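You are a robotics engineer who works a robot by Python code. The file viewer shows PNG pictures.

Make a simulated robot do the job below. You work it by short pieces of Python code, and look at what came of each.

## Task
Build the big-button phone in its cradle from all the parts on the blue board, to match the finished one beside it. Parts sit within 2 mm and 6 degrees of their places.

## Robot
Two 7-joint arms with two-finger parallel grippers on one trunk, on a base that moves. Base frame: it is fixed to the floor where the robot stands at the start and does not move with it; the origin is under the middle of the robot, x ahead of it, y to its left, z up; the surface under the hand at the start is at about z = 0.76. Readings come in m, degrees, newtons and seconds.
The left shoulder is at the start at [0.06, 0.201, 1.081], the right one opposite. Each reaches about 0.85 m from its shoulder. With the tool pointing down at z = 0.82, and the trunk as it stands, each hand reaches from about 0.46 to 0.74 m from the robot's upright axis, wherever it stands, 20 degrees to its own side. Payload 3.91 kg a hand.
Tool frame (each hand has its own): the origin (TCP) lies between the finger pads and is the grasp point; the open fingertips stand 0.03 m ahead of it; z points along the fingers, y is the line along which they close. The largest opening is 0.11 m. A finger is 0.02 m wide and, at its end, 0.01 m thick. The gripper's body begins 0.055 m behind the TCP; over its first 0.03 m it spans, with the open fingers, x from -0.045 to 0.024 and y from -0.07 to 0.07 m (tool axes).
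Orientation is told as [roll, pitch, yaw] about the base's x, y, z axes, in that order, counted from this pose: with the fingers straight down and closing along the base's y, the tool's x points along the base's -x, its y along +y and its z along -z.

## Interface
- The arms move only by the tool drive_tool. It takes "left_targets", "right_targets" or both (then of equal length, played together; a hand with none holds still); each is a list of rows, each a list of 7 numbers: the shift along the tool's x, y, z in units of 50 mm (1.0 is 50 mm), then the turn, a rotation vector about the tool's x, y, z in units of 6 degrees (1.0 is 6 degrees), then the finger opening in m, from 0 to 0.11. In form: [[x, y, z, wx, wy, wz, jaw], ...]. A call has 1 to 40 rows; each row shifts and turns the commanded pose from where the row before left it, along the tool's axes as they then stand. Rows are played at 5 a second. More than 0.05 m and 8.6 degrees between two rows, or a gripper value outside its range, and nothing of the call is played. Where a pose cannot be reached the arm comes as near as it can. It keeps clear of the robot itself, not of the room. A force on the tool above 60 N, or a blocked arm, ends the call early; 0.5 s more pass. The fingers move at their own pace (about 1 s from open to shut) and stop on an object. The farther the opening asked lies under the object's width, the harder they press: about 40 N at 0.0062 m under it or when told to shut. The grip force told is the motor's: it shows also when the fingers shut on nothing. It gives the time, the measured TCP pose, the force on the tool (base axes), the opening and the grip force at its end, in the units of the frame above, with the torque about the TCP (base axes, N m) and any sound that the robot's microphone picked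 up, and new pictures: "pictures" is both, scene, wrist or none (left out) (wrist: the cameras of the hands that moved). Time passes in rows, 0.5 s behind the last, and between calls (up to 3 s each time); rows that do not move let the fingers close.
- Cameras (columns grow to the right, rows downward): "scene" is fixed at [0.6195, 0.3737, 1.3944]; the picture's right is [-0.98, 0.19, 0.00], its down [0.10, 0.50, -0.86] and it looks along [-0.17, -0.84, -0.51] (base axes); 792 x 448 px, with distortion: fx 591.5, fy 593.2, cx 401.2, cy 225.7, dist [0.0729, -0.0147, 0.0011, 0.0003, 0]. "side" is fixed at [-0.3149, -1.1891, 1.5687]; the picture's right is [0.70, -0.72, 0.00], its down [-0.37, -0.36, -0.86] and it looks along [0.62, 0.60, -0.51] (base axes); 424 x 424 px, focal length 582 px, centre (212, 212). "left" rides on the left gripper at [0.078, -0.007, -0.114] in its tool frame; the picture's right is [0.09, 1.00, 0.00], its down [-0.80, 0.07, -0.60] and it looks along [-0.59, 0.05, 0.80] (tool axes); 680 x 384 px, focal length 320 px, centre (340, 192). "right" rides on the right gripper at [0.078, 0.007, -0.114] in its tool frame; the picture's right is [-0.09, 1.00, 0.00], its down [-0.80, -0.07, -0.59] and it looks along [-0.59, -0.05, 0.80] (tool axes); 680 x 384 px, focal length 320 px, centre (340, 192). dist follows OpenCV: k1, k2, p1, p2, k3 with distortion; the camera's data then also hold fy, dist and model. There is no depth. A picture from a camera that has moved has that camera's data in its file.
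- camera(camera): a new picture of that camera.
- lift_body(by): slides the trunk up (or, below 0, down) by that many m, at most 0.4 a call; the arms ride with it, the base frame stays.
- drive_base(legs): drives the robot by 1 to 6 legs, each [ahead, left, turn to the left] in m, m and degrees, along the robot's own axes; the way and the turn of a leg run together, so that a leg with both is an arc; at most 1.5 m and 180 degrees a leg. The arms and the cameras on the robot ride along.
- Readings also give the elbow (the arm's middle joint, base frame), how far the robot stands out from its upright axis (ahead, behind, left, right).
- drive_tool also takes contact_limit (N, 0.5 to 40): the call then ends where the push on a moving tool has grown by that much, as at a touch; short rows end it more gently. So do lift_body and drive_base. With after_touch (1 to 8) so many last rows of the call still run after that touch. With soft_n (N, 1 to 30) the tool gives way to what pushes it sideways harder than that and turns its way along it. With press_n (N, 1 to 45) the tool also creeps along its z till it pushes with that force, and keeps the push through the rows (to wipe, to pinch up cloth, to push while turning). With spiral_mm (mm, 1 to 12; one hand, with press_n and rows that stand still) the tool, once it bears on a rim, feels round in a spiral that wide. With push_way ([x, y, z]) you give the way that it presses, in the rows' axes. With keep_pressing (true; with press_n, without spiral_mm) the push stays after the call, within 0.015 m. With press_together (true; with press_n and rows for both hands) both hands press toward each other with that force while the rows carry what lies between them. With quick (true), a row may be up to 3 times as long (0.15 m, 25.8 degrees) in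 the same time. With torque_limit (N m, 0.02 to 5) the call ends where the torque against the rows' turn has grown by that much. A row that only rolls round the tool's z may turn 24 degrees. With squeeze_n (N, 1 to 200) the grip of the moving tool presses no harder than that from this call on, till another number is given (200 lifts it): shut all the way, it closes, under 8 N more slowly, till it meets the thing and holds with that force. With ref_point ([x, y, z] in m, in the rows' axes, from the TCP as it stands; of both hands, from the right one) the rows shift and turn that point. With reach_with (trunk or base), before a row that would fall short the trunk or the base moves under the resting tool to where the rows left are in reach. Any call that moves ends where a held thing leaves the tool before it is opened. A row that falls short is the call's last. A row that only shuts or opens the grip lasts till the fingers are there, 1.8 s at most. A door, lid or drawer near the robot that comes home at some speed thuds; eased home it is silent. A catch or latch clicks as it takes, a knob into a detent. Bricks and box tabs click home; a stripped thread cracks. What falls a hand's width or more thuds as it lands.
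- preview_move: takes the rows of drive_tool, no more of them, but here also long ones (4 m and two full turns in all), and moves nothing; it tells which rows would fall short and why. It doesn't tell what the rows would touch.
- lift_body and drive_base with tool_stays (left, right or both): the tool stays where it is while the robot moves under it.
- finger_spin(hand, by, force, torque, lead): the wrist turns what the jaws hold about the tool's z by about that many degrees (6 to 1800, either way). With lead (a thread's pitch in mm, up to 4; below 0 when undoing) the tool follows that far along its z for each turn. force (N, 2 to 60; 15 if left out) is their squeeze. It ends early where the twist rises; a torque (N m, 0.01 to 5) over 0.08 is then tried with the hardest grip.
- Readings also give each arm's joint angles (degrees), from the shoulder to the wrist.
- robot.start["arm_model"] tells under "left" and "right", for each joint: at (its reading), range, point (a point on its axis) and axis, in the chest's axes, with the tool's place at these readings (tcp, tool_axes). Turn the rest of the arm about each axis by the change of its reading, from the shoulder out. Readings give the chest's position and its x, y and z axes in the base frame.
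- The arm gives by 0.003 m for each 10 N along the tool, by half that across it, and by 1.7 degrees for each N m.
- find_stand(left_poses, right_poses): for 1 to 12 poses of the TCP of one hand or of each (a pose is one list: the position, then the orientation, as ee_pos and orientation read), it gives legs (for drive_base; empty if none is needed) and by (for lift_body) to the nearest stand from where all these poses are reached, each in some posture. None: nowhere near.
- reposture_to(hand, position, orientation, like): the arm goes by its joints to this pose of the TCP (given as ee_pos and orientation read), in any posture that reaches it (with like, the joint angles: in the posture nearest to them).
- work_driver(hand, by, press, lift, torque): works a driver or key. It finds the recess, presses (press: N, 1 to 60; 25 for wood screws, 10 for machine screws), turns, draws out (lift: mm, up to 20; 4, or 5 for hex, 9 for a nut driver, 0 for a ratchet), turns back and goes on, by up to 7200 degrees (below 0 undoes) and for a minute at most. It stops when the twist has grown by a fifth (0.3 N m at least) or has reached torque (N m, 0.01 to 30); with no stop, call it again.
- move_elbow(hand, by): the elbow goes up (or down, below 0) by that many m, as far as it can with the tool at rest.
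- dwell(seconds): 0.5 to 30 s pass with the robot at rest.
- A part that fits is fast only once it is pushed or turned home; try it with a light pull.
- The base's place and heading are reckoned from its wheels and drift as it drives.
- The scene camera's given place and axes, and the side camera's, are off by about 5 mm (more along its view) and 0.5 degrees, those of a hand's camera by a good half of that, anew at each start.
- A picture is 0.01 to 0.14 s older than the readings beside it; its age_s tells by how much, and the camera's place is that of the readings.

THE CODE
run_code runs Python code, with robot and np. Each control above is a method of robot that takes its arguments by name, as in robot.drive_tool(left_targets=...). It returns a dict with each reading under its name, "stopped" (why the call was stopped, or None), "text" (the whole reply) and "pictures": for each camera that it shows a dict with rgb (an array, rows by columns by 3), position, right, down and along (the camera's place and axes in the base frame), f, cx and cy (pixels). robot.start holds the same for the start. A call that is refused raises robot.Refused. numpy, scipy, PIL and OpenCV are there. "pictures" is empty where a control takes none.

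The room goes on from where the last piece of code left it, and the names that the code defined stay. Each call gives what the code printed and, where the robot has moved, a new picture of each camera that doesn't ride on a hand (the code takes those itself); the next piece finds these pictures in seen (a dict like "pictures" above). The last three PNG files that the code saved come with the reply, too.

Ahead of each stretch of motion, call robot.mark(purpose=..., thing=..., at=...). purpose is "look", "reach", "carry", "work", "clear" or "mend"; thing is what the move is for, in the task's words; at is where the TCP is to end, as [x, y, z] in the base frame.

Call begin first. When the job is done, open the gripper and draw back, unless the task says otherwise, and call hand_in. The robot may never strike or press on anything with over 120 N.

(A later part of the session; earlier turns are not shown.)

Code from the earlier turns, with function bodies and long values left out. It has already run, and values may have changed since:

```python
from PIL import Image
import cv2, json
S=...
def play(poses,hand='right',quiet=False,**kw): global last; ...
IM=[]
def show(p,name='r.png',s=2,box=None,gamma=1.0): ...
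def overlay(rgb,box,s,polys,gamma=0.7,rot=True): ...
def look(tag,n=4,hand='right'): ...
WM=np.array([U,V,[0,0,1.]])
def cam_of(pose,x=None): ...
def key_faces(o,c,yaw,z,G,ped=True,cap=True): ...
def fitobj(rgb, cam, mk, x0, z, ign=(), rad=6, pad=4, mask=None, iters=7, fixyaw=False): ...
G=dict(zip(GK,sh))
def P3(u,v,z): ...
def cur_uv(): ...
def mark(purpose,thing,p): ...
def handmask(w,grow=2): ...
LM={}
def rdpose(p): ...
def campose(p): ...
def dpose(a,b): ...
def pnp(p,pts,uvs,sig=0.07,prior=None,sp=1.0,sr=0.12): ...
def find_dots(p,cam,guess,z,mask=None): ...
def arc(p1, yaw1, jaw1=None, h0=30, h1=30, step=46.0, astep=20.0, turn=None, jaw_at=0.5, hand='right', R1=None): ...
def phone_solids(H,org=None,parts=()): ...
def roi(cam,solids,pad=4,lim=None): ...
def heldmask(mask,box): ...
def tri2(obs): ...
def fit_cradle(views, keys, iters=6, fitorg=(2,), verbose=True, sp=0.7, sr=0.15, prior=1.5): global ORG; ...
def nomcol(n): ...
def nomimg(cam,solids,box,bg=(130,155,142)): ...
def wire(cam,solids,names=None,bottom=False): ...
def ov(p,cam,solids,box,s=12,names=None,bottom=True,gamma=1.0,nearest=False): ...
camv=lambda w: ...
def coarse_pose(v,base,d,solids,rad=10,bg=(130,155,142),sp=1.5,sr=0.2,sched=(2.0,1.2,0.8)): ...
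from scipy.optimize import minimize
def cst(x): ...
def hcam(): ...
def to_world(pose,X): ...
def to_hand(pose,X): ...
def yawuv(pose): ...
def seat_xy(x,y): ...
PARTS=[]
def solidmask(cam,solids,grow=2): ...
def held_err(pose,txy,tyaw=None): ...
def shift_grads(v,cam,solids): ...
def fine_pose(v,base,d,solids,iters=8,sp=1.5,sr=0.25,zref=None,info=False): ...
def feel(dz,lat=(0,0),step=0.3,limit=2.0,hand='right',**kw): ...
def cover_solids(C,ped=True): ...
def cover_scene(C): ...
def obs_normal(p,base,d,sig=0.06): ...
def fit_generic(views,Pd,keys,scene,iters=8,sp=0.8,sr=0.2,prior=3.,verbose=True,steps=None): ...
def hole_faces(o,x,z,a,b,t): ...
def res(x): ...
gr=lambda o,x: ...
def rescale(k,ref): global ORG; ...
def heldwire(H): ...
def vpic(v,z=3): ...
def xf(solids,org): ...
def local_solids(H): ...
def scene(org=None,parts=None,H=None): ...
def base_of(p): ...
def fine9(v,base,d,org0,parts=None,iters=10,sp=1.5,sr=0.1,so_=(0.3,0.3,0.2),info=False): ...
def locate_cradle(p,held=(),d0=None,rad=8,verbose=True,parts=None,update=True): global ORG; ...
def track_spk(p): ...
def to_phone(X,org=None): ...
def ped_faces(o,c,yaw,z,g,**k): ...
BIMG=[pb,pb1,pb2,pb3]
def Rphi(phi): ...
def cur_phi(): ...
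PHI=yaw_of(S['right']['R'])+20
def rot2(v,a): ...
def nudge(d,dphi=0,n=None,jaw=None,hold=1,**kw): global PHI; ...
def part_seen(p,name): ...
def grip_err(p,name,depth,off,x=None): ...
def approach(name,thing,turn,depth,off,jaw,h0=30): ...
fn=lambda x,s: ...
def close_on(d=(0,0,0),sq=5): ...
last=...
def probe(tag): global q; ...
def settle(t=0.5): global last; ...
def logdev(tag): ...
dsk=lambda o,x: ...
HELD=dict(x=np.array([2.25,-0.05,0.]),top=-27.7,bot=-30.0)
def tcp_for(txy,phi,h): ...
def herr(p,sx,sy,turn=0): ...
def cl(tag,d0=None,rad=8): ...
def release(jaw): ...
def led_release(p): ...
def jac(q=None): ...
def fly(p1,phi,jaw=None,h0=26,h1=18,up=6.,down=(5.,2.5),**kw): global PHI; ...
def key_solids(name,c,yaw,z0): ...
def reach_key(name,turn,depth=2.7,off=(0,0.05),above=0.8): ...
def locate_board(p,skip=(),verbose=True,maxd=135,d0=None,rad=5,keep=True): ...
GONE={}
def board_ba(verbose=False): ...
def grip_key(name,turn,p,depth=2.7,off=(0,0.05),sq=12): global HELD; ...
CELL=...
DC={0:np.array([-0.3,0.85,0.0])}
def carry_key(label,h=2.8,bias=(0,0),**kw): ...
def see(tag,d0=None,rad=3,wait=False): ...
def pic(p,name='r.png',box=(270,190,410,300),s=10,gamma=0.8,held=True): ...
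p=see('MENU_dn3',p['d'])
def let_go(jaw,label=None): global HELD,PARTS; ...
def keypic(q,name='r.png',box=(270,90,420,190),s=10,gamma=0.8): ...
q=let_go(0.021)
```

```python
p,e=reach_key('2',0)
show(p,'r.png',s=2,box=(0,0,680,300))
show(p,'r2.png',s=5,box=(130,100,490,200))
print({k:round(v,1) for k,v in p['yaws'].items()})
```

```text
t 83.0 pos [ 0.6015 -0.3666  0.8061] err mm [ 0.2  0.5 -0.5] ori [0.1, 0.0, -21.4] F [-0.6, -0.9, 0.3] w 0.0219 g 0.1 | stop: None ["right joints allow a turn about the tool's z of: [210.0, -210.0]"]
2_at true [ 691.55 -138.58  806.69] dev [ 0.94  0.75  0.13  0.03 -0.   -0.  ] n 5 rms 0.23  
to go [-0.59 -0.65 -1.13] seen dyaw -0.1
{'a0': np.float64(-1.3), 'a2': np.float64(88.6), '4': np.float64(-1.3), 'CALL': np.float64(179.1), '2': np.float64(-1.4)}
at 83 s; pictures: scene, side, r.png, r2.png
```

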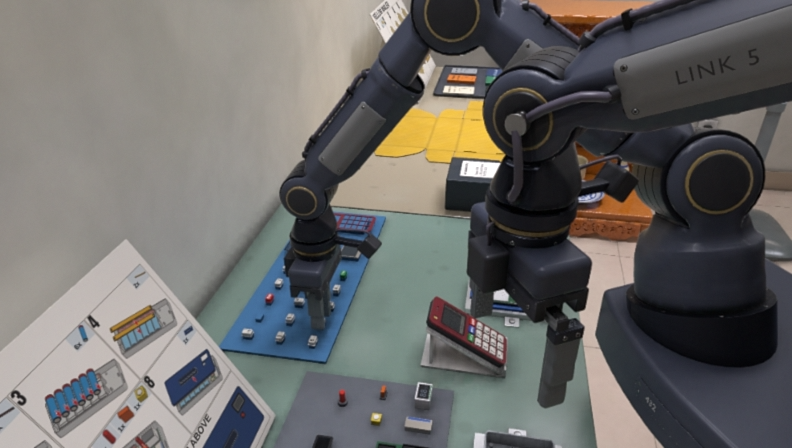

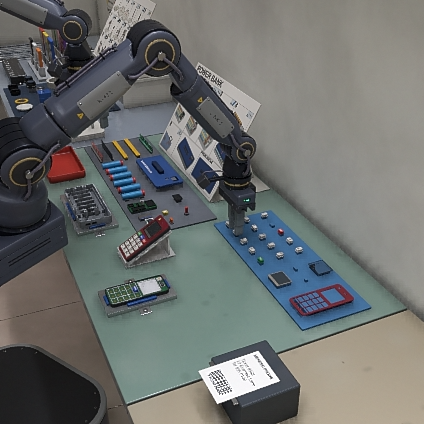

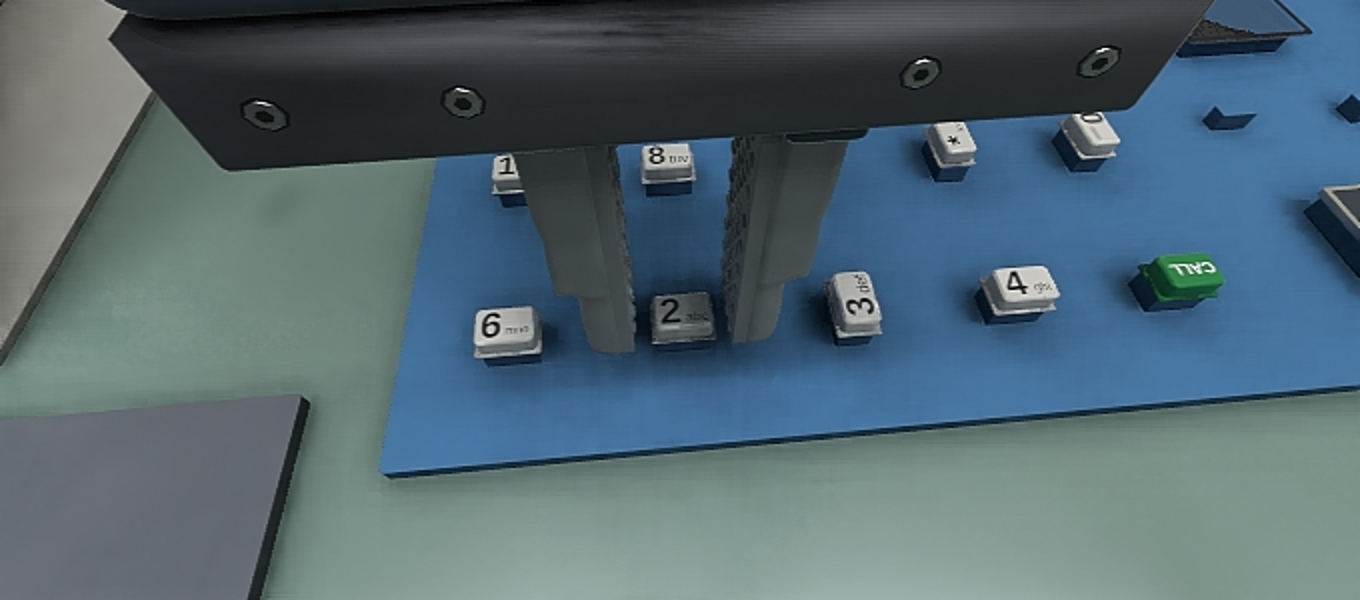

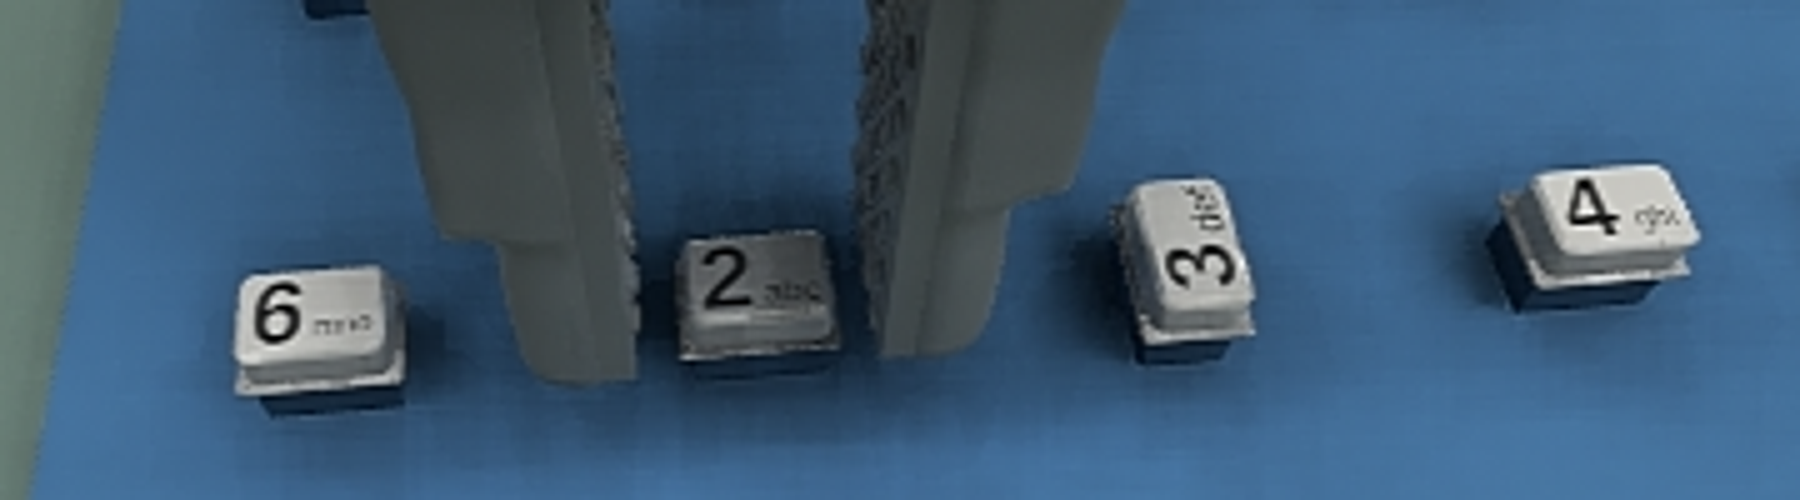

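```python
def rename(a,b):
    LM[b]=LM.pop(a)
    for im in BIMG:
        for k in ('obs','yaws','items'):
            if a in im.get(k,{}): im[k][b]=im[k].pop(a)
rename('a0','6'); rename('a2','3'); rename('n9','9')
for k in ['6','2','3','4','CALL']:
    print(k,LM[k]['x'].round(2),part_seen(p,k).round(2)); LM[k]['x'][:2]=part_seen(p,k)[:2]
q=grip_key('2',0,p)
overlay(q['rgb'],(300,110,390,170),14,heldwire(HELD),0.7).save('r.png')
```

```text
6 [691.93 -95.39  -1.3 ] [691.77 -95.42  -1.3 ]
2 [ 690.72 -139.19   -1.3 ] [ 690.89 -139.15   -1.4 ]
3 [ 689.61 -183.13   88.7 ] [ 689.69 -183.19   88.55]
4 [ 688.49 -226.96   -1.3 ] [ 688.43 -226.92   -1.31]
CALL [ 687.44 -270.82  178.7 ] [ 687.36 -270.8   179.13]
t 84.7 pos [ 0.6005 -0.3648  0.8061] err mm [-0.   2.7  0.7] ori [-0.3, 0.3, -21.4] F [0.4, 0.0, 0.3] w 0.0139 g 12.0 | stop: None ["right joints allow a turn about the tool's z of: [210.0, -210.0]"]
2_held true [ 690.66 -138.87  805.12] dev [ 0.64  1.11 -0.3  -0.02 -0.    0.1 ] n 4 rms 0.03  
in hand: map [  0.41  -0.06 -26.86] fit [0.46 0.15 0.  ] depth 3.14 yaw before 0.04
at 85 s; pictures: scene, side, r.png
```

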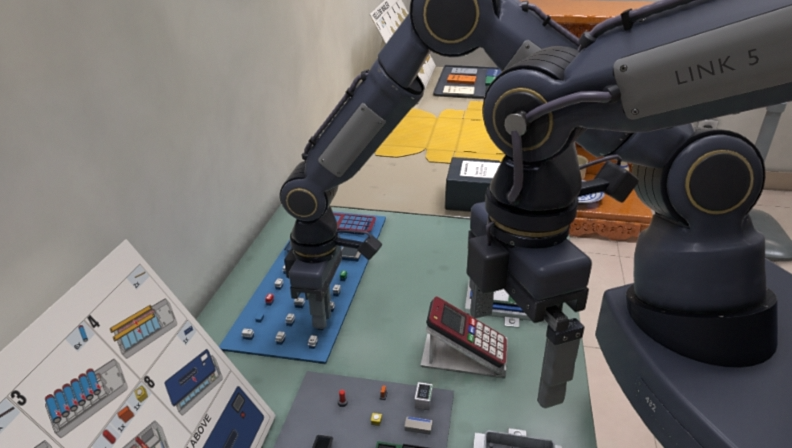

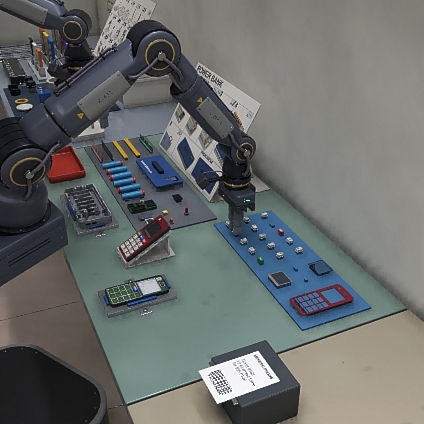

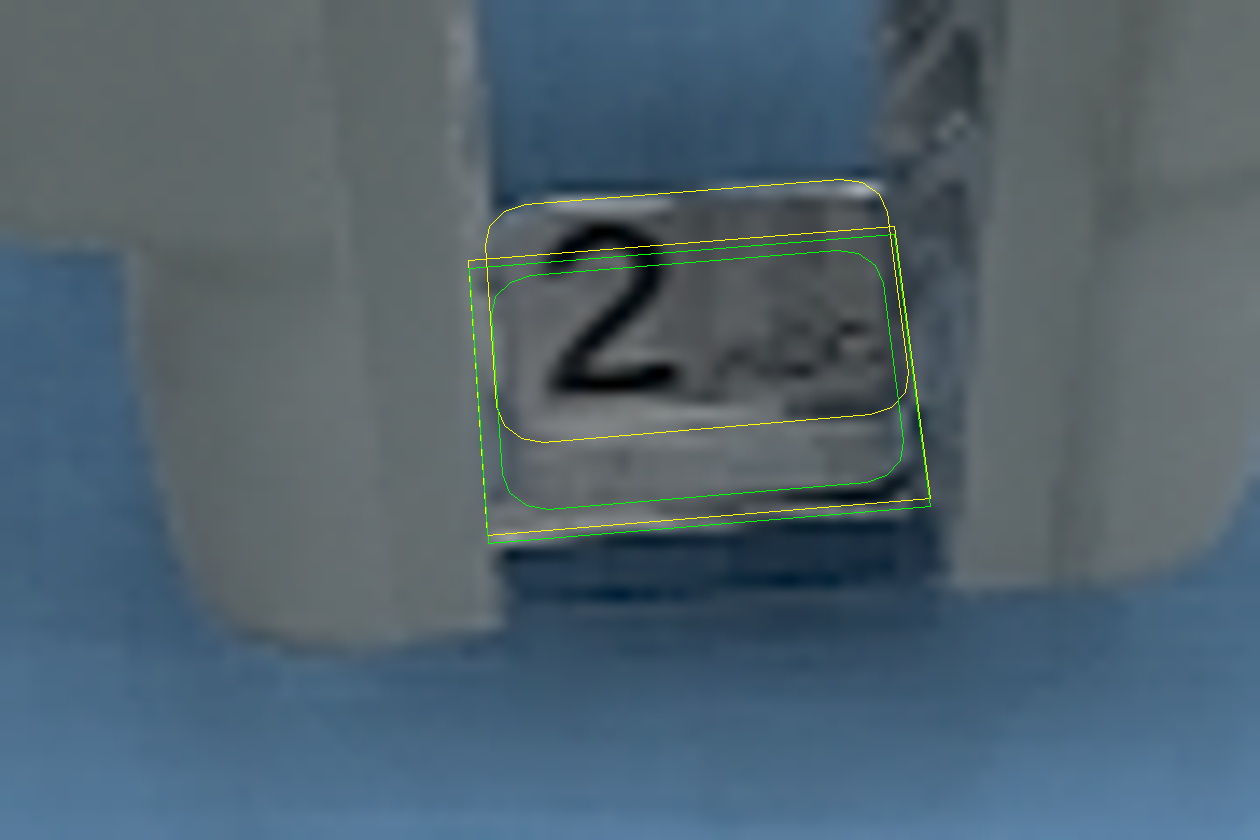

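```python
LM['2']=GONE.pop('2'); LM.pop('p2')
LM['2']['x'][:2]=to_world(q['pose'],[0.43,0.05,-26.86])[:2]
s=S['right']; c=cur_uv(); c1=c+np.r_[rot2((-2.6,0),PHI),0.25]
mark('reach','key 2 on the blue board',P3(*c1))
play([(s['p'],s['R'],0.020)])
play([(P3(*c1),s['R'],0.020)])
p=look('2_at2'); locate_board(p,d0=(0.6,1,0)); print(grip_err(p,'2',2.7,(3,0.05)).round(2), part_seen(p,'2').round(2), LM['2']['x'].round(2))
```

```text
t 85.7 pos [ 0.601  -0.3658  0.8074] err mm [0.5 1.7 2. ] ori [-0.2, -0.2, -21.4] F [0.9, 0.0, 0.7] w 0.0198 g 0.0 | stop: None ["right joints allow a turn about the tool's z of: [210.0, -210.0]"]
t 86.3 pos [ 0.598  -0.3652  0.8069] err mm [-0.1  1.4  1.2] ori [-0.2, -0.2, -21.4] F [-0.4, -0.9, -0.2] w 0.0198 g 0.1 | stop: None ["right joints allow a turn about the tool's z of: [210.0, -210.0]"]
2_at2 true [ 688.05 -138.56  805.58] dev [ 0.63  1.37 -0.1  -0.03 -0.   -0.01] n 5 rms 0.23  
[-0.36 -0.48 -0.03] [ 690.77 -139.23   -1.02] [ 690.92 -139.04   -1.3 ]
at 86 s; pictures: scene, side
```

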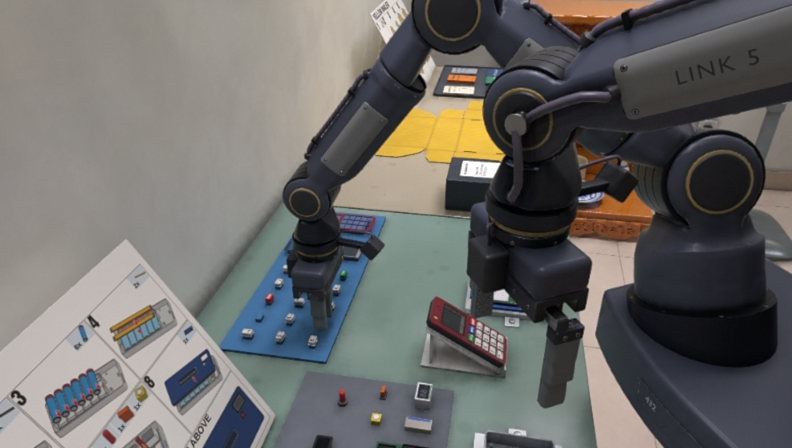

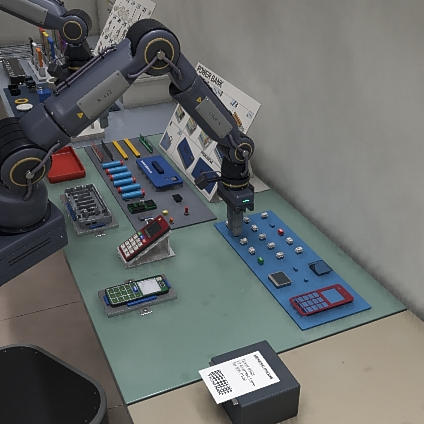

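```python
def grip_key(name,turn,p,depth=2.7,off=(0,0.05),sq=12,tol=(0.6,0.8,0.35)):
    global HELD
    L=LM[name]; e=grip_err(p,name,depth,off,L['x']); eh=rot2(e[:2],-PHI)
    if abs(eh[0])<tol[0] and abs(eh[1])<tol[1] and abs(e[2])<tol[2]: e=np.zeros(3)
    r=close_on(e,sq=sq)
    q=look(name+'_held'); locate_board(q,skip=(name,),d0=p['d'],rad=2)
    h0=to_hand(q['pose'],[*L['x'][:2],L['z']]); ky=-turn
    x,it=fitobj(q['rgb'],hcam(),lambda o,x:key_faces(o,x,x[2],h0[2],G,ped=False),[h0[0],0.05,ky],h0[2],('ct*',),rad=0,pad=3,mask=handmask(q['w'],0),fixyaw=True)
    print('in hand: map',h0.round(2),'fit',x.round(2),'depth',round(30+h0[2],2),'yaw before',round((L['x'][2]-yawuv(q['pose'])-ky+180)%360-180,2))
    HELD=dict(name=name,x=np.array([(h0[0]+x[0])/2 if abs(h0[0]-x[0])<0.5 else h0[0],0.05,ky]),top=h0[2],bot=h0[2]-G['h'],turn=turn,img=q)
    HELD['solids']=key_solids(name,HELD['x'][:2],ky,HELD['bot'])[:2]
    GONE[name]=LM.pop(name); LM['p'+name]=dict(kind='ped',x=np.r_[L['x'][:2],np.round((L['x'][2]+1.3)/90)*90-1.3],z=L['z']-G['h'],n=0)
    return q
LM['2']['x'][:2]=[690.8,-139.2]
q=grip_key('2',0,p,depth=2.7,off=(3.4,0.05))
overlay(q['rgb'],(300,110,390,170),14,heldwire(HELD),0.7).save('r.png')
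```

```text
t 87.6 pos [ 0.5961 -0.3651  0.8063] err mm [-1.2  1.7  0.7] ori [-0.1, 0.0, -21.5] F [0.4, -0.6, -0.3] w 0.0139 g 10.9 | stop: None ["right joints allow a turn about the tool's z of: [210.0, -210.0]"]
2_held true [ 686.65 -140.21  805.36] dev [-0.05  0.16 -0.29 -0.03  0.    0.08] n 4 rms 0.07  
in hand: map [  4.19   1.27 -27.08] fit [ 4.12 -0.5   0.  ] depth 2.92 yaw before 0.08
at 88 s; pictures: scene, side, r.png
```

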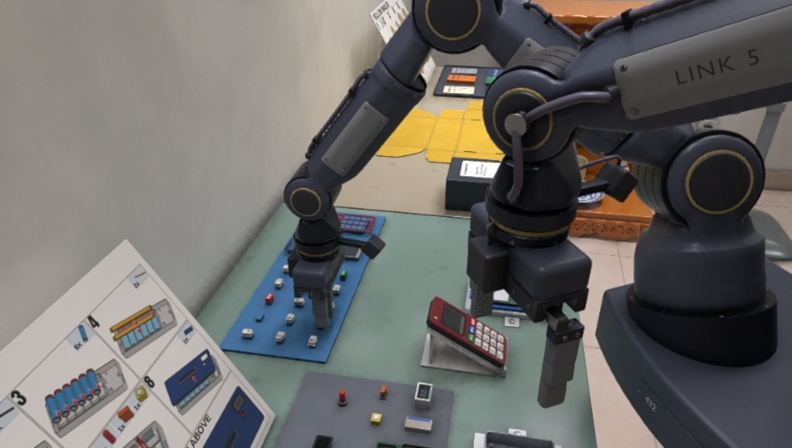

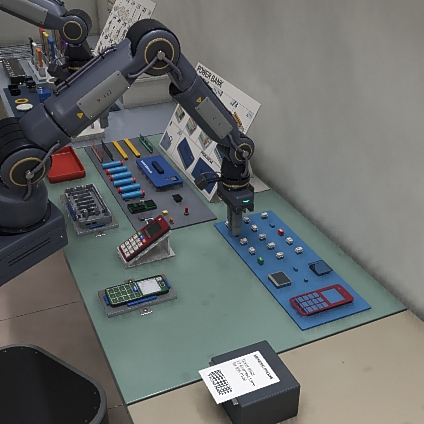

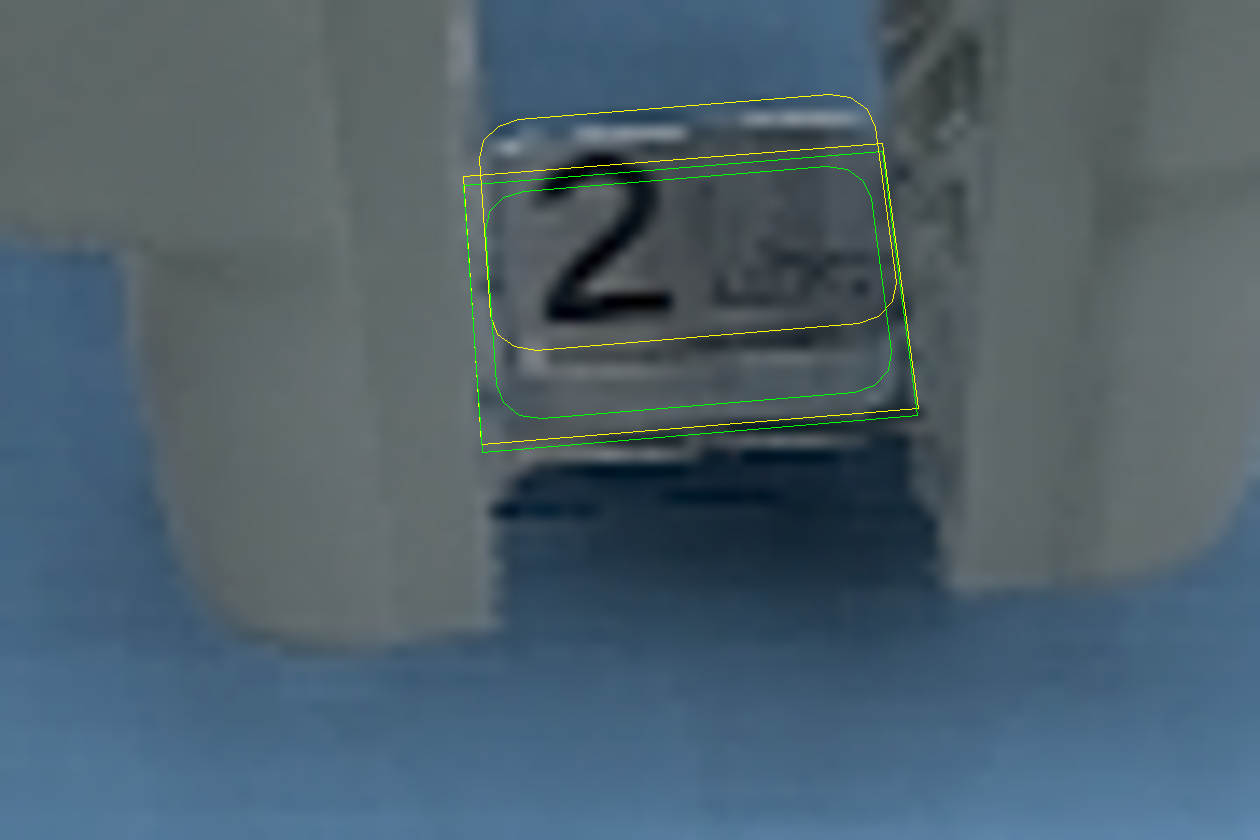

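```python
KX,KY=np.meshgrid(np.arange(-3.9,3.91,0.15),np.arange(-5.8,5.81,0.15),indexing='ij')
def tex(rgb,cam,x,z):
    P=place(np.c_[KX.ravel(),KY.ravel()],x[:2],x[2]); uv=cam.proj(np.c_[P,np.full(len(P),z)]).reshape(*KX.shape,2).astype(np.float32)
    g=np.log(cv2.remap(rgb.astype(np.float32).mean(-1),uv[...,0]-0.5,uv[...,1]-0.5,cv2.INTER_CUBIC).clip(3,255)+10)
    g=cv2.GaussianBlur(g,(0,0),1.5)-cv2.GaussianBlur(g,(0,0),12); g-=g.mean(); return g/np.sqrt((g*g).sum())
def key_tex(name,L=None):
    L=L or LM.get(name) or GONE[name]; T=0; used=[]
    for im in BIMG:
        if name in im.get('obs',{}) and 'pose' in im:
            cam=cam_of(im['pose']); c=cam.back(im['obs'][name],L['z']); dist=np.linalg.norm(cam.o-c); el=(cam.o[2]-c[2])/dist
            w=(el**2)/(dist/160)**4
            T=T+w*tex(im['rgb'],cam,np.r_[c[:2],im['yaws'][name]],L['z']); used.append((im['tag'],round(w,2)))
    return T/np.sqrt((T*T).sum()),used
def match_tex(rgb,cam,T,x0,z,rng=1.5,free_yaw=False):
    best=max(((float((tex(rgb,cam,np.array([x0[0]+a,x0[1]+b,x0[2]]),z)*T).sum()),a,b) for a in np.arange(-rng,rng+.01,0.3) for b in np.arange(-rng,rng+.01,0.3)))
    f=lambda v:-(tex(rgb,cam,np.array([v[0],v[1],x0[2]+(v[2]*8 if free_yaw else 0)]),z)*T).sum()
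    s0=np.array([x0[0]+best[1],x0[1]+best[2],0.])
    o=minimize(f,s0,method='Nelder-Mead',options=dict(xatol=0.005,fatol=1e-5,initial_simplex=np.vstack([s0,s0+0.15*np.eye(3)])))
    return np.array([o.x[0],o.x[1],x0[2]+(o.x[2]*8 if free_yaw else 0)]),-o.fun
T,used=key_tex('2'); print(used)
print(match_tex(q['rgb'],hcam(),T,HELD['x'],HELD['top']),match_tex(q['rgb'],hcam(),T,HELD['x'],HELD['top'],free_yaw=True))
q0=[im for im in BIMG if im['tag']=='2_held'][0]
print(match_tex(q0['rgb'],hcam(),T,[0.43,0.05,0],-26.86))
Tm,used=key_tex('MENU'); print(used); qm=[im for im in BIMG if im['tag']=='MENU_held'][0]
print(match_tex(qm['rgb'],hcam(),Tm,[0.,0.05,0],-26.77))
for x0 in (3.0,3.4,3.8):
    print(fitobj(q['rgb'],hcam(),lambda o,x:key_faces(o,x,x[2],HELD['top'],G,ped=False),[x0,0.05,0],HELD['top'],('ct*',),rad=0,pad=3,mask=handmask(q['w'],0),fixyaw=True)[0])
Image.fromarray(np.hstack([cv2.resize(np.clip(128+t[::-1,::-1]*2500,0,255).astype(np.uint8),None,fx=5,fy=5) for t in (T,Tm)])).save('r.png')
```

```text
[('2_at', np.float64(0.77)), ('2_at2', np.float64(0.73))]
(array([3.5266646 , 0.20405261, 0.        ]), np.float64(0.9531958511610061)) (array([3.5635974 , 0.19604842, 0.71984749]), np.float64(0.9544615502748977))
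(array([0.4780315 , 0.18028374, 0.        ]), np.float64(0.9581545350676012))
[('board0', np.float64(0.04)), ('MENU_at', np.float64(0.75))]
(array([-0.17606823,  0.11786954,  0.        ]), np.float64(0.8570970672476256))
[ 2.94198906 -0.24345987  0.        ]
[3.43399568 0.00500998 0.        ]
[ 3.42723362 -0.12269712  0.        ]
at 88 s; pictures: r.png
```

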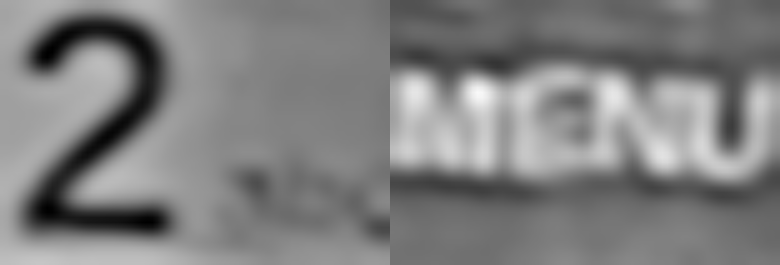

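```python
def set_held(x,top):
    HELD['x']=np.array(x,float); HELD['top']=top; HELD['bot']=top-G['h']; HELD['solids']=key_solids(HELD['name'],HELD['x'][:2],HELD['x'][2],HELD['bot'])[:2]
def grip_key(name,turn,p,depth=2.7,off=(0,0.05),sq=12,tol=(0.6,0.8,0.35),dev=None):
    global HELD
    L=LM[name]; e=grip_err(p,name,depth,off,L['x']); eh=rot2(e[:2],-PHI)
    if abs(eh[0])<tol[0] and abs(eh[1])<tol[1] and abs(e[2])<tol[2]: e=np.zeros(3)
    elif dev is not None: e=e+0.5*(p['d'][:3]-dev)
    T,_=key_tex(name)
    r=close_on(e,sq=sq)
    q=look(name+'_held'); locate_board(q,skip=(name,),d0=p['d'],rad=2)
    h0=to_hand(q['pose'],[*L['x'][:2],L['z']]); ky=-turn
    x,c=match_tex(q['rgb'],hcam(),T,[h0[0],0.1,ky],h0[2])
    xf_,it=fitobj(q['rgb'],hcam(),lambda o,x:key_faces(o,x,x[2],h0[2],G,ped=False),[x[0],0.1,ky],h0[2],('ct*',),rad=0,pad=3,mask=handmask(q['w'],0),fixyaw=True)
    print('in hand: map',h0.round(2),'label',x.round(2),'ncc %.2f'%c,'fit',xf_.round(2),'depth',round(30+h0[2],2),'yaw before',round((L['x'][2]-yawuv(q['pose'])-ky+180)%360-180,2))
    HELD=dict(name=name,turn=turn,img=q,T=T); set_held([x[0] if c>0.8 else h0[0],0.1,ky],h0[2])
    GONE[name]=LM.pop(name); LM['p'+name]=dict(kind='ped',x=np.r_[L['x'][:2],np.round((L['x'][2]+1.3)/90)*90-1.3],z=L['z']-G['h'],n=0)
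    return q
HELD['T']=T; set_held([3.5,0.12,0],HELD['top'])
DC[0]=np.array([-0.15,1.2,-0.1])
def recheck(p):
    x,c=match_tex(p['rgb'],hcam(),HELD['T'],HELD['x'],HELD['top'],rng=0.9); print('   label in hand',x.round(2),'ncc %.2f'%c,'model',HELD['x'].round(2)); return x,c
p=carry_key('2'); recheck(p)
pic(p,'r.png',box=(290,100,400,175),s=12,gamma=0.6)
```

```text
t 90.7 pos [ 0.2586 -0.3643  0.8145] err mm [-1.1  2.6  1.1] ori [0.1, 0.1, -22.2] F [-0.4, -0.2, -0.2] w 0.0139 g 10.3 | stop: None ["right joints allow a turn about the tool's z of: [300.0, -220.0]"]
2_pre true [ 369.08 -253.16  813.76] dev [-0.47  2.8   0.37  0.02  0.06  0.04] phone [-0.07  0.4  -0.8 ] ncc 0.83 cost 0.56
   to go (u,v), height, dyaw [ 0.56 -1.48  3.26  0.14]
   label in hand [3.5 0.2 0. ] ncc 0.96 model [3.5  0.12 0.  ]
at 91 s; pictures: scene, side, r.png
```

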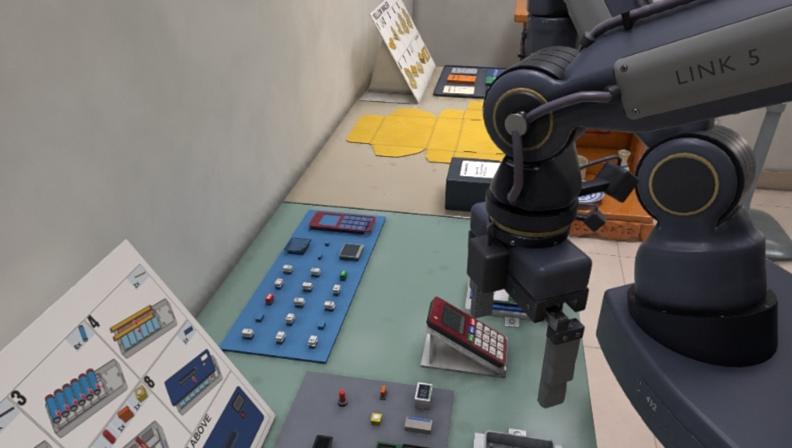

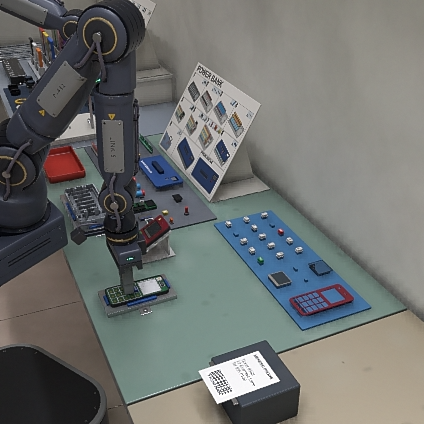

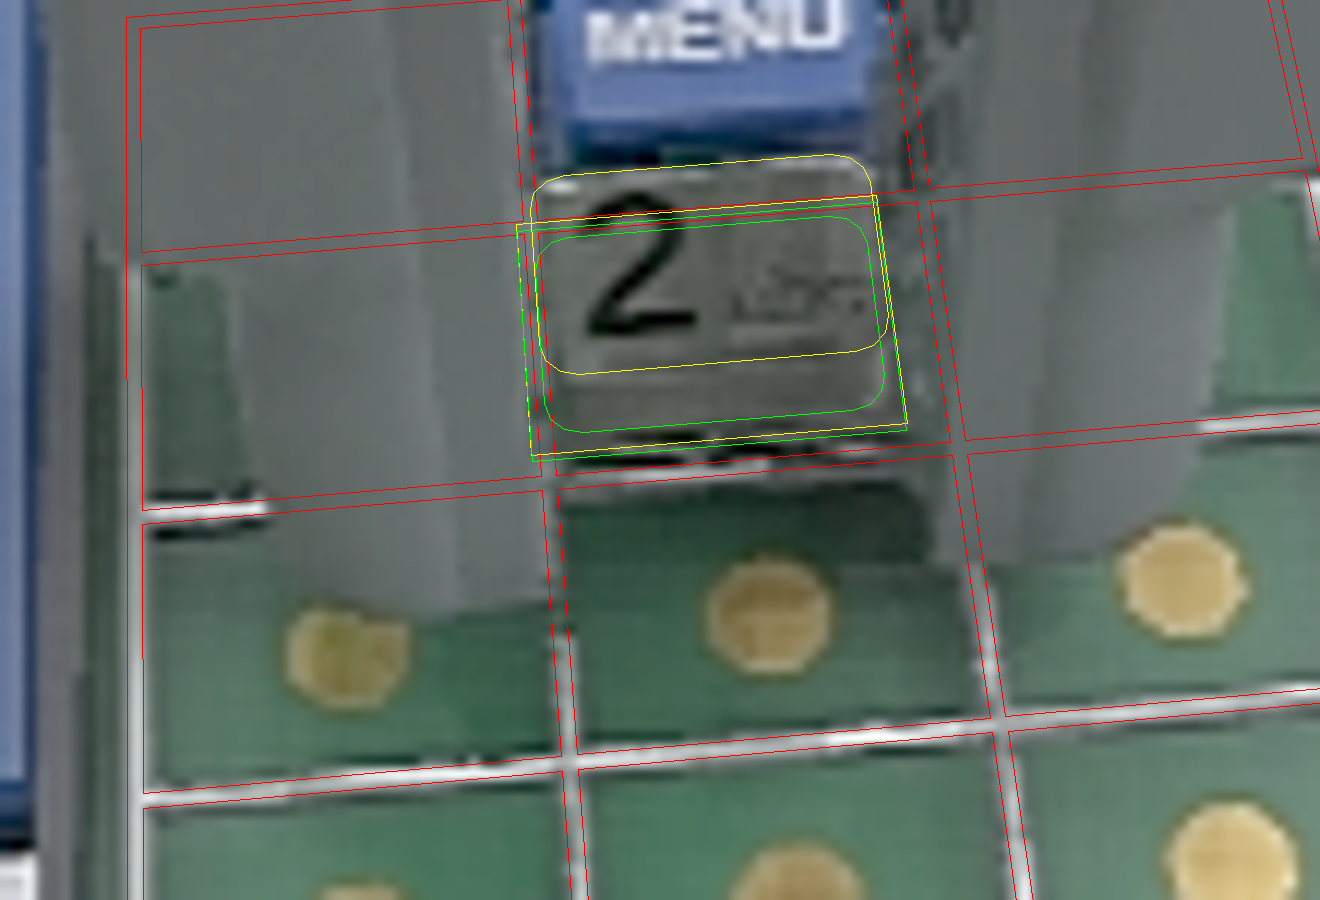

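```python
np.set_printoptions(suppress=True,linewidth=200)
for im in IM:
    if 'cmd' in im:
        c=WM@im['cmd'][0]*1000; rd=WM@im['tcp']*1000-c; cp=campose(im)[0]-c
        tr=(im['pose'][0]-c).round(2) if 'pose' in im else None
        print('%-10s'%im['tag'],c.round(1),'read',rd.round(1),'cam',cp.round(1),'true',tr)
```

```text
cradle0    [ 375. -262.  865.] read [-1.3  0.1  0.3] cam [-0.7 -1.5  0.2] true [-0.02  0.3  -0.  ]
board0     [ 742. -315.  865.] read [-0.5 -0.4  1.8] cam [-1.5 -1.1  0.7] true [0.71 0.07 0.48]
board1     [ 746.  -329.5  818. ] read [-0.4 -0.1  0.3] cam [-2.  -0.3 -0.3] true [-0.09  0.87 -0.32]
board2     [ 742. -329.  800.] read [-1.  -0.6  1.6] cam [-0.8 -1.1  0. ] true [ 0.43 -0.92  0.05]
board3     [ 742. -329.  794.] read [-0.8 -0.3  0.9] cam [-0.7 -1.8 -0.7] true [-0.49 -0.18  0.48]
spk_grip   [ 742.  -328.2  803.5] read [-2.3  0.1  2.1] cam [-1.8 -0.9  1.7] true [-0.81  0.08  0.95]
spk_held   [ 742.  -328.3  802.5] read [-1.2  0.2  1.8] cam [-0.9 -0.8  0.9] true [-0.3 -0.1  0.6]
spk_pre    [ 438.9 -260.2  824. ] read [-1.6  1.8  1.1] cam [-2.5 -0.   0.2] true [-0.5   1.58 -0.08]
spk_hover  [ 441.6 -261.8  809.5] read [-1.7  0.   1.6] cam [-1.9 -0.5  0.7] true [-0.71  0.74  0.64]
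spk_hover2 [ 441.7 -261.   808.3] read [-1.7 -0.5  2.5] cam [-1.8 -0.8  2. ] true [-0.54  0.2   1.55]
spk_hover3 [ 441.7 -261.   808.3] read [-1.7 -0.3  2.5] cam [-1.9 -0.7  2. ] true [-0.62  0.37  1.56]
spk_touch  [ 441.7 -260.4  810. ] read [-2.4 -0.   1. ] cam [-1.2 -1.1 -1.1] true [-0.89  0.39 -0.48]
spk_touch2 [ 441.7 -260.4  810. ] read [-2.4 -0.   1. ] cam [-1.2 -1.1 -1.1] true [-0.56  0.72 -0.55]
spk_h6     [ 440.7 -260.6  811.3] read [-0.9  0.7  0.5] cam [ 0.1 -0.3  0.7] true [0.59 1.08 0.09]
spk_h7     [ 440.7 -260.6  809.8] read [-1.4  1.5  0.3] cam [-1.  -0.9  1.4] true [-0.46  0.97 -0.1 ]
spk_rel    [ 440.7 -260.6  809.8] read [-1.5  1.9  0.5] cam [-0.8 -0.3  0.4] true [-0.64  1.36  0.09]
led_pre    [ 742.5 -374.2  812.2] read [-0.8 -1.3 -1.1] cam [-2.2 -1.1 -0.1] true [-0.44 -0.53 -0.57]
led_at     [ 742.5 -373.6  804.4] read [-1.1  0.9  0.4] cam [ 0.  -0.6 -0.8] true [ 0.37  0.52 -0.56]
led_held   [ 742.5 -374.3  804.1] read [-0.6 -0.7  1.2] cam [-0.6 -2.1 -0.7] true [ 0.44  0.28 -0.08]
dw         [ 742.5 -374.3  804.1] read [-0.5 -0.7  1.3] cam [-0.4 -2.  -0.6] true [0.59 0.33 0.03]
dw         [ 742.5 -374.3  804.1] read [-0.5 -0.7  1.3] cam [-0.4 -2.  -0.6] true [ 0.59  0.33 -0.02]
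dw         [ 742.5 -374.3  804.1] read [-0.5 -0.7  1.2] cam [-0.4 -2.  -0.6] true [ 0.6   0.34 -0.02]
dw         [ 742.5 -374.3  804.1] read [-0.5 -0.7  1.2] cam [-0.4 -2.  -0.6] true [ 0.59  0.33 -0.03]
dw         [ 742.5 -374.3  804.1] read [-0.5 -0.7  1.2] cam [-0.4 -2.  -0.7] true [ 0.59  0.33 -0.04]
dw         [ 742.5 -374.3  804.1] read [-0.5 -0.7  1.3] cam [-0.4 -2.  -0.6] true [ 0.59  0.32 -0.02]
dw         [ 742.5 -374.3  804.1] read [-0.5 -0.7  1.3] cam [-0.4 -2.  -0.6] true [ 0.59  0.34 -0.01]
mend0      [ 632. -298.  798.] read [-1.5 -2.3 -1.4] cam [-2.3 -1.4 -0.8] true None
mend1      [ 632.  -298.   793.6] read [-0.8  1.1 -0.3] cam [-1.2  1.  -0.6] true None
mend2      [ 632.  -298.   793.6] read [-0.6  1.2 -0.3] cam [-1.   1.2 -0.6] true None
mend3      [ 632.  -298.   793.6] read [-1.9  1.2  0.7] cam [-1.   1.  -1.8] true None
mend4      [ 626.  -285.5  797.1] read [-1.1  0.  -0.3] cam [-1.7  0.4 -0.3] true None
mend5      [ 622.2 -291.3  789.9] read [-0.4  0.1  0.7] cam [ 0.5  1.4 -0.8] true None
mend6      [ 622.2 -292.4  789.7] read [-1.1  0.6  0.7] cam [-0.1 -1.3 -1.4] true None
led_held   [ 622.2 -291.9  789.4] read [-1.  -0.2  1. ] cam [-0.1 -1.   0.3] true None
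led_c0     [ 443.7 -240.6  814.9] read [-1.5  0.7 -0.1] cam [-1.2  0.6 -0. ] true [-0.59  1.61 -1.08]
led_c1     [ 443.6 -241.5  812.1] read [-0.9  0.6  1.4] cam [-1.   0.5  0. ] true [-0.42  0.83 -0.18]
led_c2     [ 443.5 -240.5  810.8] read [-1.1  0.8  0.3] cam [-1.4  0.4  0.4] true [-0.32  0.77 -0.23]
led_c3     [ 443.4 -240.6  810.1] read [-0.8  0.5 -0.8] cam [-0.5  0.2  0.6] true [-0.29  1.34 -0.14]
led_c4     [ 443.3 -241.3  809.9] read [-1.   0.8  0.1] cam [-0.3 -0.8  0.1] true [-0.12  1.31  0.03]
led_c5     [ 443.1 -241.3  810.1] read [-0.8  0.7 -0.1] cam [-0.1 -0.9 -0.1] true [ 0.08  1.24 -0.22]
led_c6     [ 443.1 -241.3  810.8] read [-1.2 -0.1  0.4] cam [ 0.5 -0.4 -0.9] true [ 0.19  0.77 -0.82]
led_c7     [ 442.9 -240.9  810.8] read [-0.7  0.8  2.1] cam [-1.2 -0.4 -0.7] true [ 0.34  0.97 -0.66]
led_c7     [ 442.7 -241.1  810.8] read [-0.5  1.   2.1] cam [-0.9 -0.3 -0.7] true [ 0.52  1.17 -0.64]
led_c7     [ 442.5 -241.3  810.8] read [-0.6  0.8  1. ] cam [-1.   0.3 -0.3] true [-0.2   0.81 -0.51]
led_c8     [ 443.2 -241.   810.7] read [-0.7 -1.   0.7] cam [-1.6 -0.1  0.4] true [ 0.24  0.21 -0.24]
led_c9     [ 442.9 -240.7  809.3] read [0.2 1.4 2.5] cam [-0.6 -0.3  0.5] true [-0.32  0.5   0.58]
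led_rel    [ 442.9 -240.7  809.3] read [-0.1  1.4  2.5] cam [-0.8 -0.3  0.5] true [-0.5   0.52  0.55]
MENU_at    [ 794.5 -142.4  806.6] read [-1.1 -0.5  1.4] cam [-2.5 -0.5 -0.1] true [-0.62 -1.2   0.14]
MENU_held  [ 795.2 -140.8  805.4] read [-2.   0.7  0.3] cam [-1.3 -0.3 -0.3] true [-0.49 -0.56 -0.39]
MENU_pre   [ 385.7 -256.1  813. ] read [-0.1  0.7  1.4] cam [-2.  -0.6 -0.6] true [-0.38  0.79 -1.03]
MENU_dn    [ 385.8 -256.   812. ] read [-1.4  0.9  0.7] cam [-1.1  1.8 -0.5] true [-0.35  1.71  0.01]
MENU_dn2   [ 385.8 -256.3  810.4] read [-1.3  0.8  1.9] cam [-1.   1.7  0.8] true [-0.21  1.6   1.23]
MENU_dn3   [ 385.7 -256.9  809.6] read [-1.8  2.1  1.8] cam [-0.4  0.4  0.7] true [-0.01  1.47  0.91]
MENU_rel   [ 385.7 -256.9  809.6] read [-0.3  1.1  1.3] cam [-0.6 -0.6 -0.6] true [0.27 1.33 0.1 ]
2_at       [ 690.6 -139.3  806.6] read [-0.   0.6 -0.5] cam [ 0.3  1.1 -1.1] true [0.94 0.75 0.13]
2_held     [ 690.  -140.   805.4] read [-1.   2.6  0.7] cam [-1.   1.3 -1.4] true [ 0.64  1.11 -0.3 ]
2_at2      [ 687.4 -139.9  805.7] read [-0.6  1.3  1.2] cam [-0.5  1.4 -0.6] true [ 0.63  1.37 -0.1 ]
2_held     [ 686.7 -140.4  805.6] read [-1.7  1.2  0.7] cam [-1.3 -0.2  0.3] true [-0.05  0.16 -0.29]
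2_pre      [ 369.5 -256.   813.4] read [-1.9  2.1  1.1] cam [-0.2  1.2  1.7] true [-0.47  2.8   0.37]
at 91 s; pictures: none, as the robot has not moved
```

```python
def descend(p,hgoal=0.2,rho=0.5,bias=(0,0),tag=None,dc=None):
    global PHI
    dc=DC.get(HELD['turn'],DC[0]) if dc is None else dc; e=p['err']; d=p['d'][:3]; k=(1-rho)*(d-dc)
    lat=e[:2]+k[:2]+np.array(bias); dz=hgoal-e[2]+k[2]; c=cur_uv(); s=S['right']
    if abs(e[3])>0.3: PHI+=e[3]
    R=Rphi(PHI); z1=min(0,2.2-e[2])
    pts=[c+np.r_[lat,z1],c+np.r_[lat,(z1+dz)/2],c+np.r_[lat,dz]]
    play([(P3(*x),R,s['jaw']) for x in pts])
    return see(tag or HELD['label']+'_dn',p['d'])
DC[0]=np.array([-0.1,1.9,-0.1]); DEVB=np.array([0.4,0.8,-0.2])
p=descend(p); recheck(p)
pic(p,'r.png',box=(290,100,400,175),s=12,gamma=0.6)
```

```text
t 91.6 pos [ 0.2597 -0.3662  0.8114] err mm [-0.   1.8  0.8] ori [0.1, 0.1, -22.2] F [-0.4, 1.5, 1.0] w 0.0139 g 11.2 | stop: None ["right joints allow a turn about the tool's z of: [300.0, -220.0]"]
2_dn true [ 369.81 -255.08  811.17] dev [-0.11  1.91  0.59 -0.07  0.07  0.01] phone [ 0.01  0.05 -0.48] ncc 0.81 cost 0.53
   to go (u,v), height, dyaw [-0.09  0.14  0.66  0.44]
   label in hand [3.49 0.2  0.  ] ncc 0.96 model [3.5  0.12 0.  ]
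at 92 s; pictures: scene, side, r.png
```

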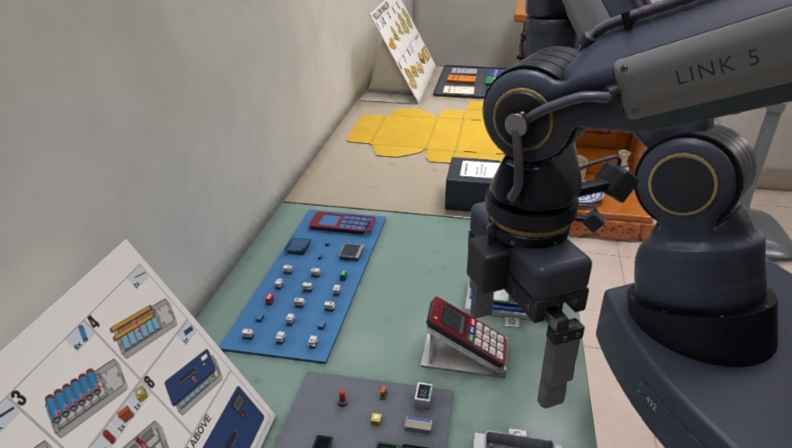

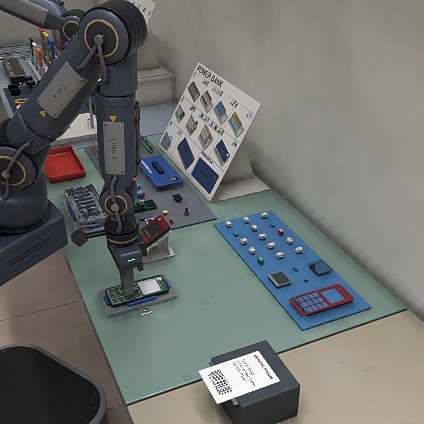

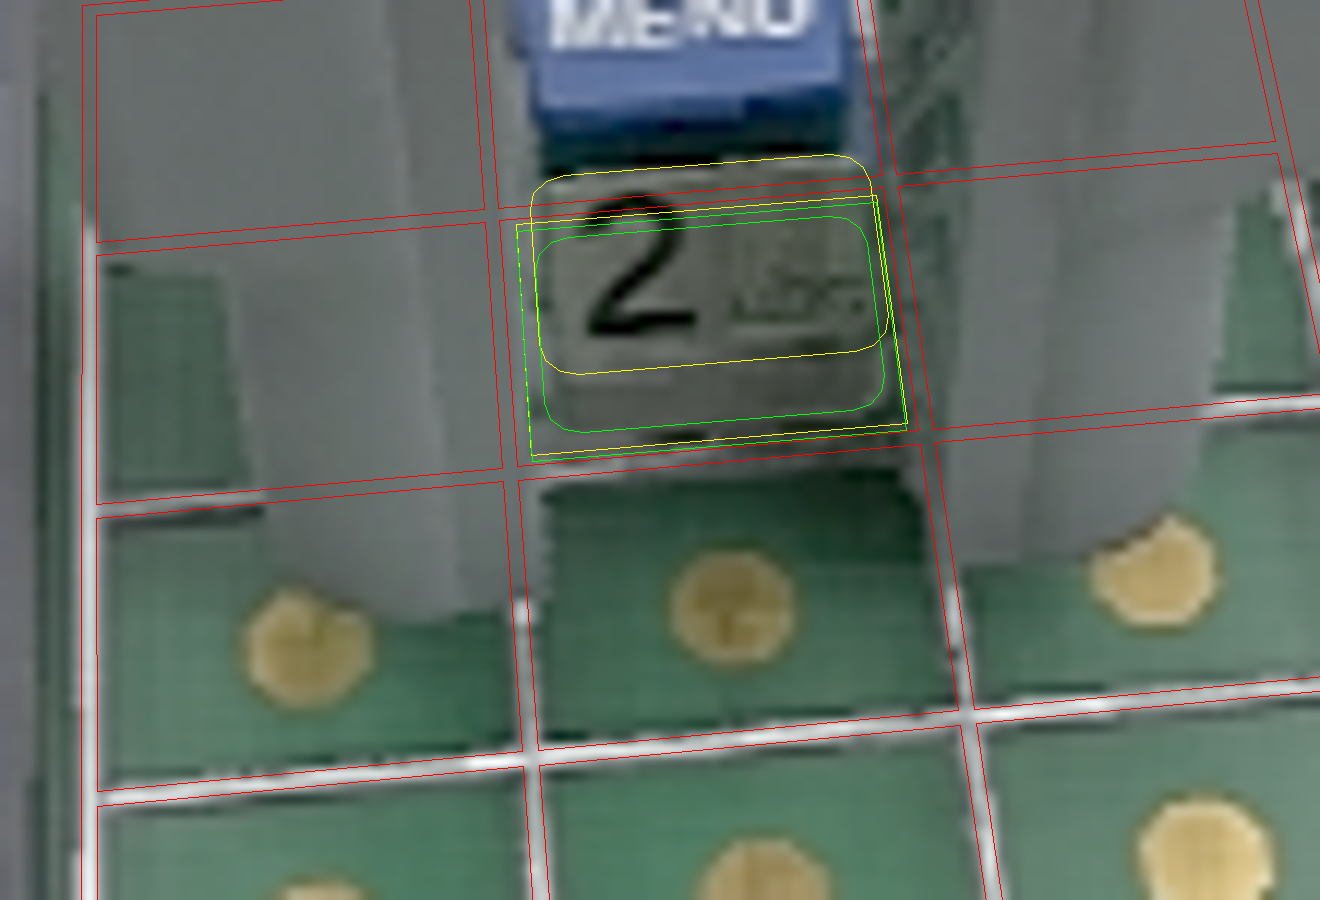

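```python
KT={}
def let_go(jaw,label=None):
    global PARTS,HELD
    label=label or HELD['label']; KT[label]=HELD.get('T')
    mark('clear','key %s in the phone'%label,S['right']['p']+[0,0,0.006])
    release(jaw)
    PARTS=PARTS+key_solids(label,CELL[label],0,0.3); HELD=dict(solids=[],label=None,x=np.zeros(3),bot=-30,turn=HELD['turn'])
    q=see(label+'_rel',p['d']); key_report(q,[label]); return q
def key_report(q,labels,ztop=6.03):
    cam=cam_of(q['pose']); org=q['org']
    for k in labels:
        c=place(np.array([CELL[k]]),org[:2],org[3])[0]
        x,cc=match_tex(q['rgb'],cam,KT[k],np.r_[c,org[3]],org[2]+ztop,rng=1.2,free_yaw=True)
        print('   key',k,'off',(to_phone(x,org)-CELL[k]).round(2),'yaw %.1f ncc %.2f'%(x[2]-org[3],cc))
KT['MENU']=Tm
q=let_go(0.022); key_report(q,['MENU'])
keypic(q)
```

```text
t 92.4 pos [ 0.2597 -0.3667  0.8113] err mm [-0.   1.3  0.7] ori [0.2, 0.1, -22.2] F [0.5, -0.3, -0.2] w 0.0219 g 0.1 | stop: None ["right joints allow a turn about the tool's z of: [300.0, -220.0]"]
2_rel true [ 369.85 -255.54  810.33] dev [-0.07  1.45 -0.24  0.01 -0.05  0.03] phone [ 0.01  0.08 -0.47] ncc 0.80 cost 0.55
   key 2 off [ 0.3  -0.04] yaw -0.2 ncc 0.98
   key MENU off [ 0.08 -0.14] yaw 1.1 ncc 0.91
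at 92 s; pictures: scene, side, r.png
```

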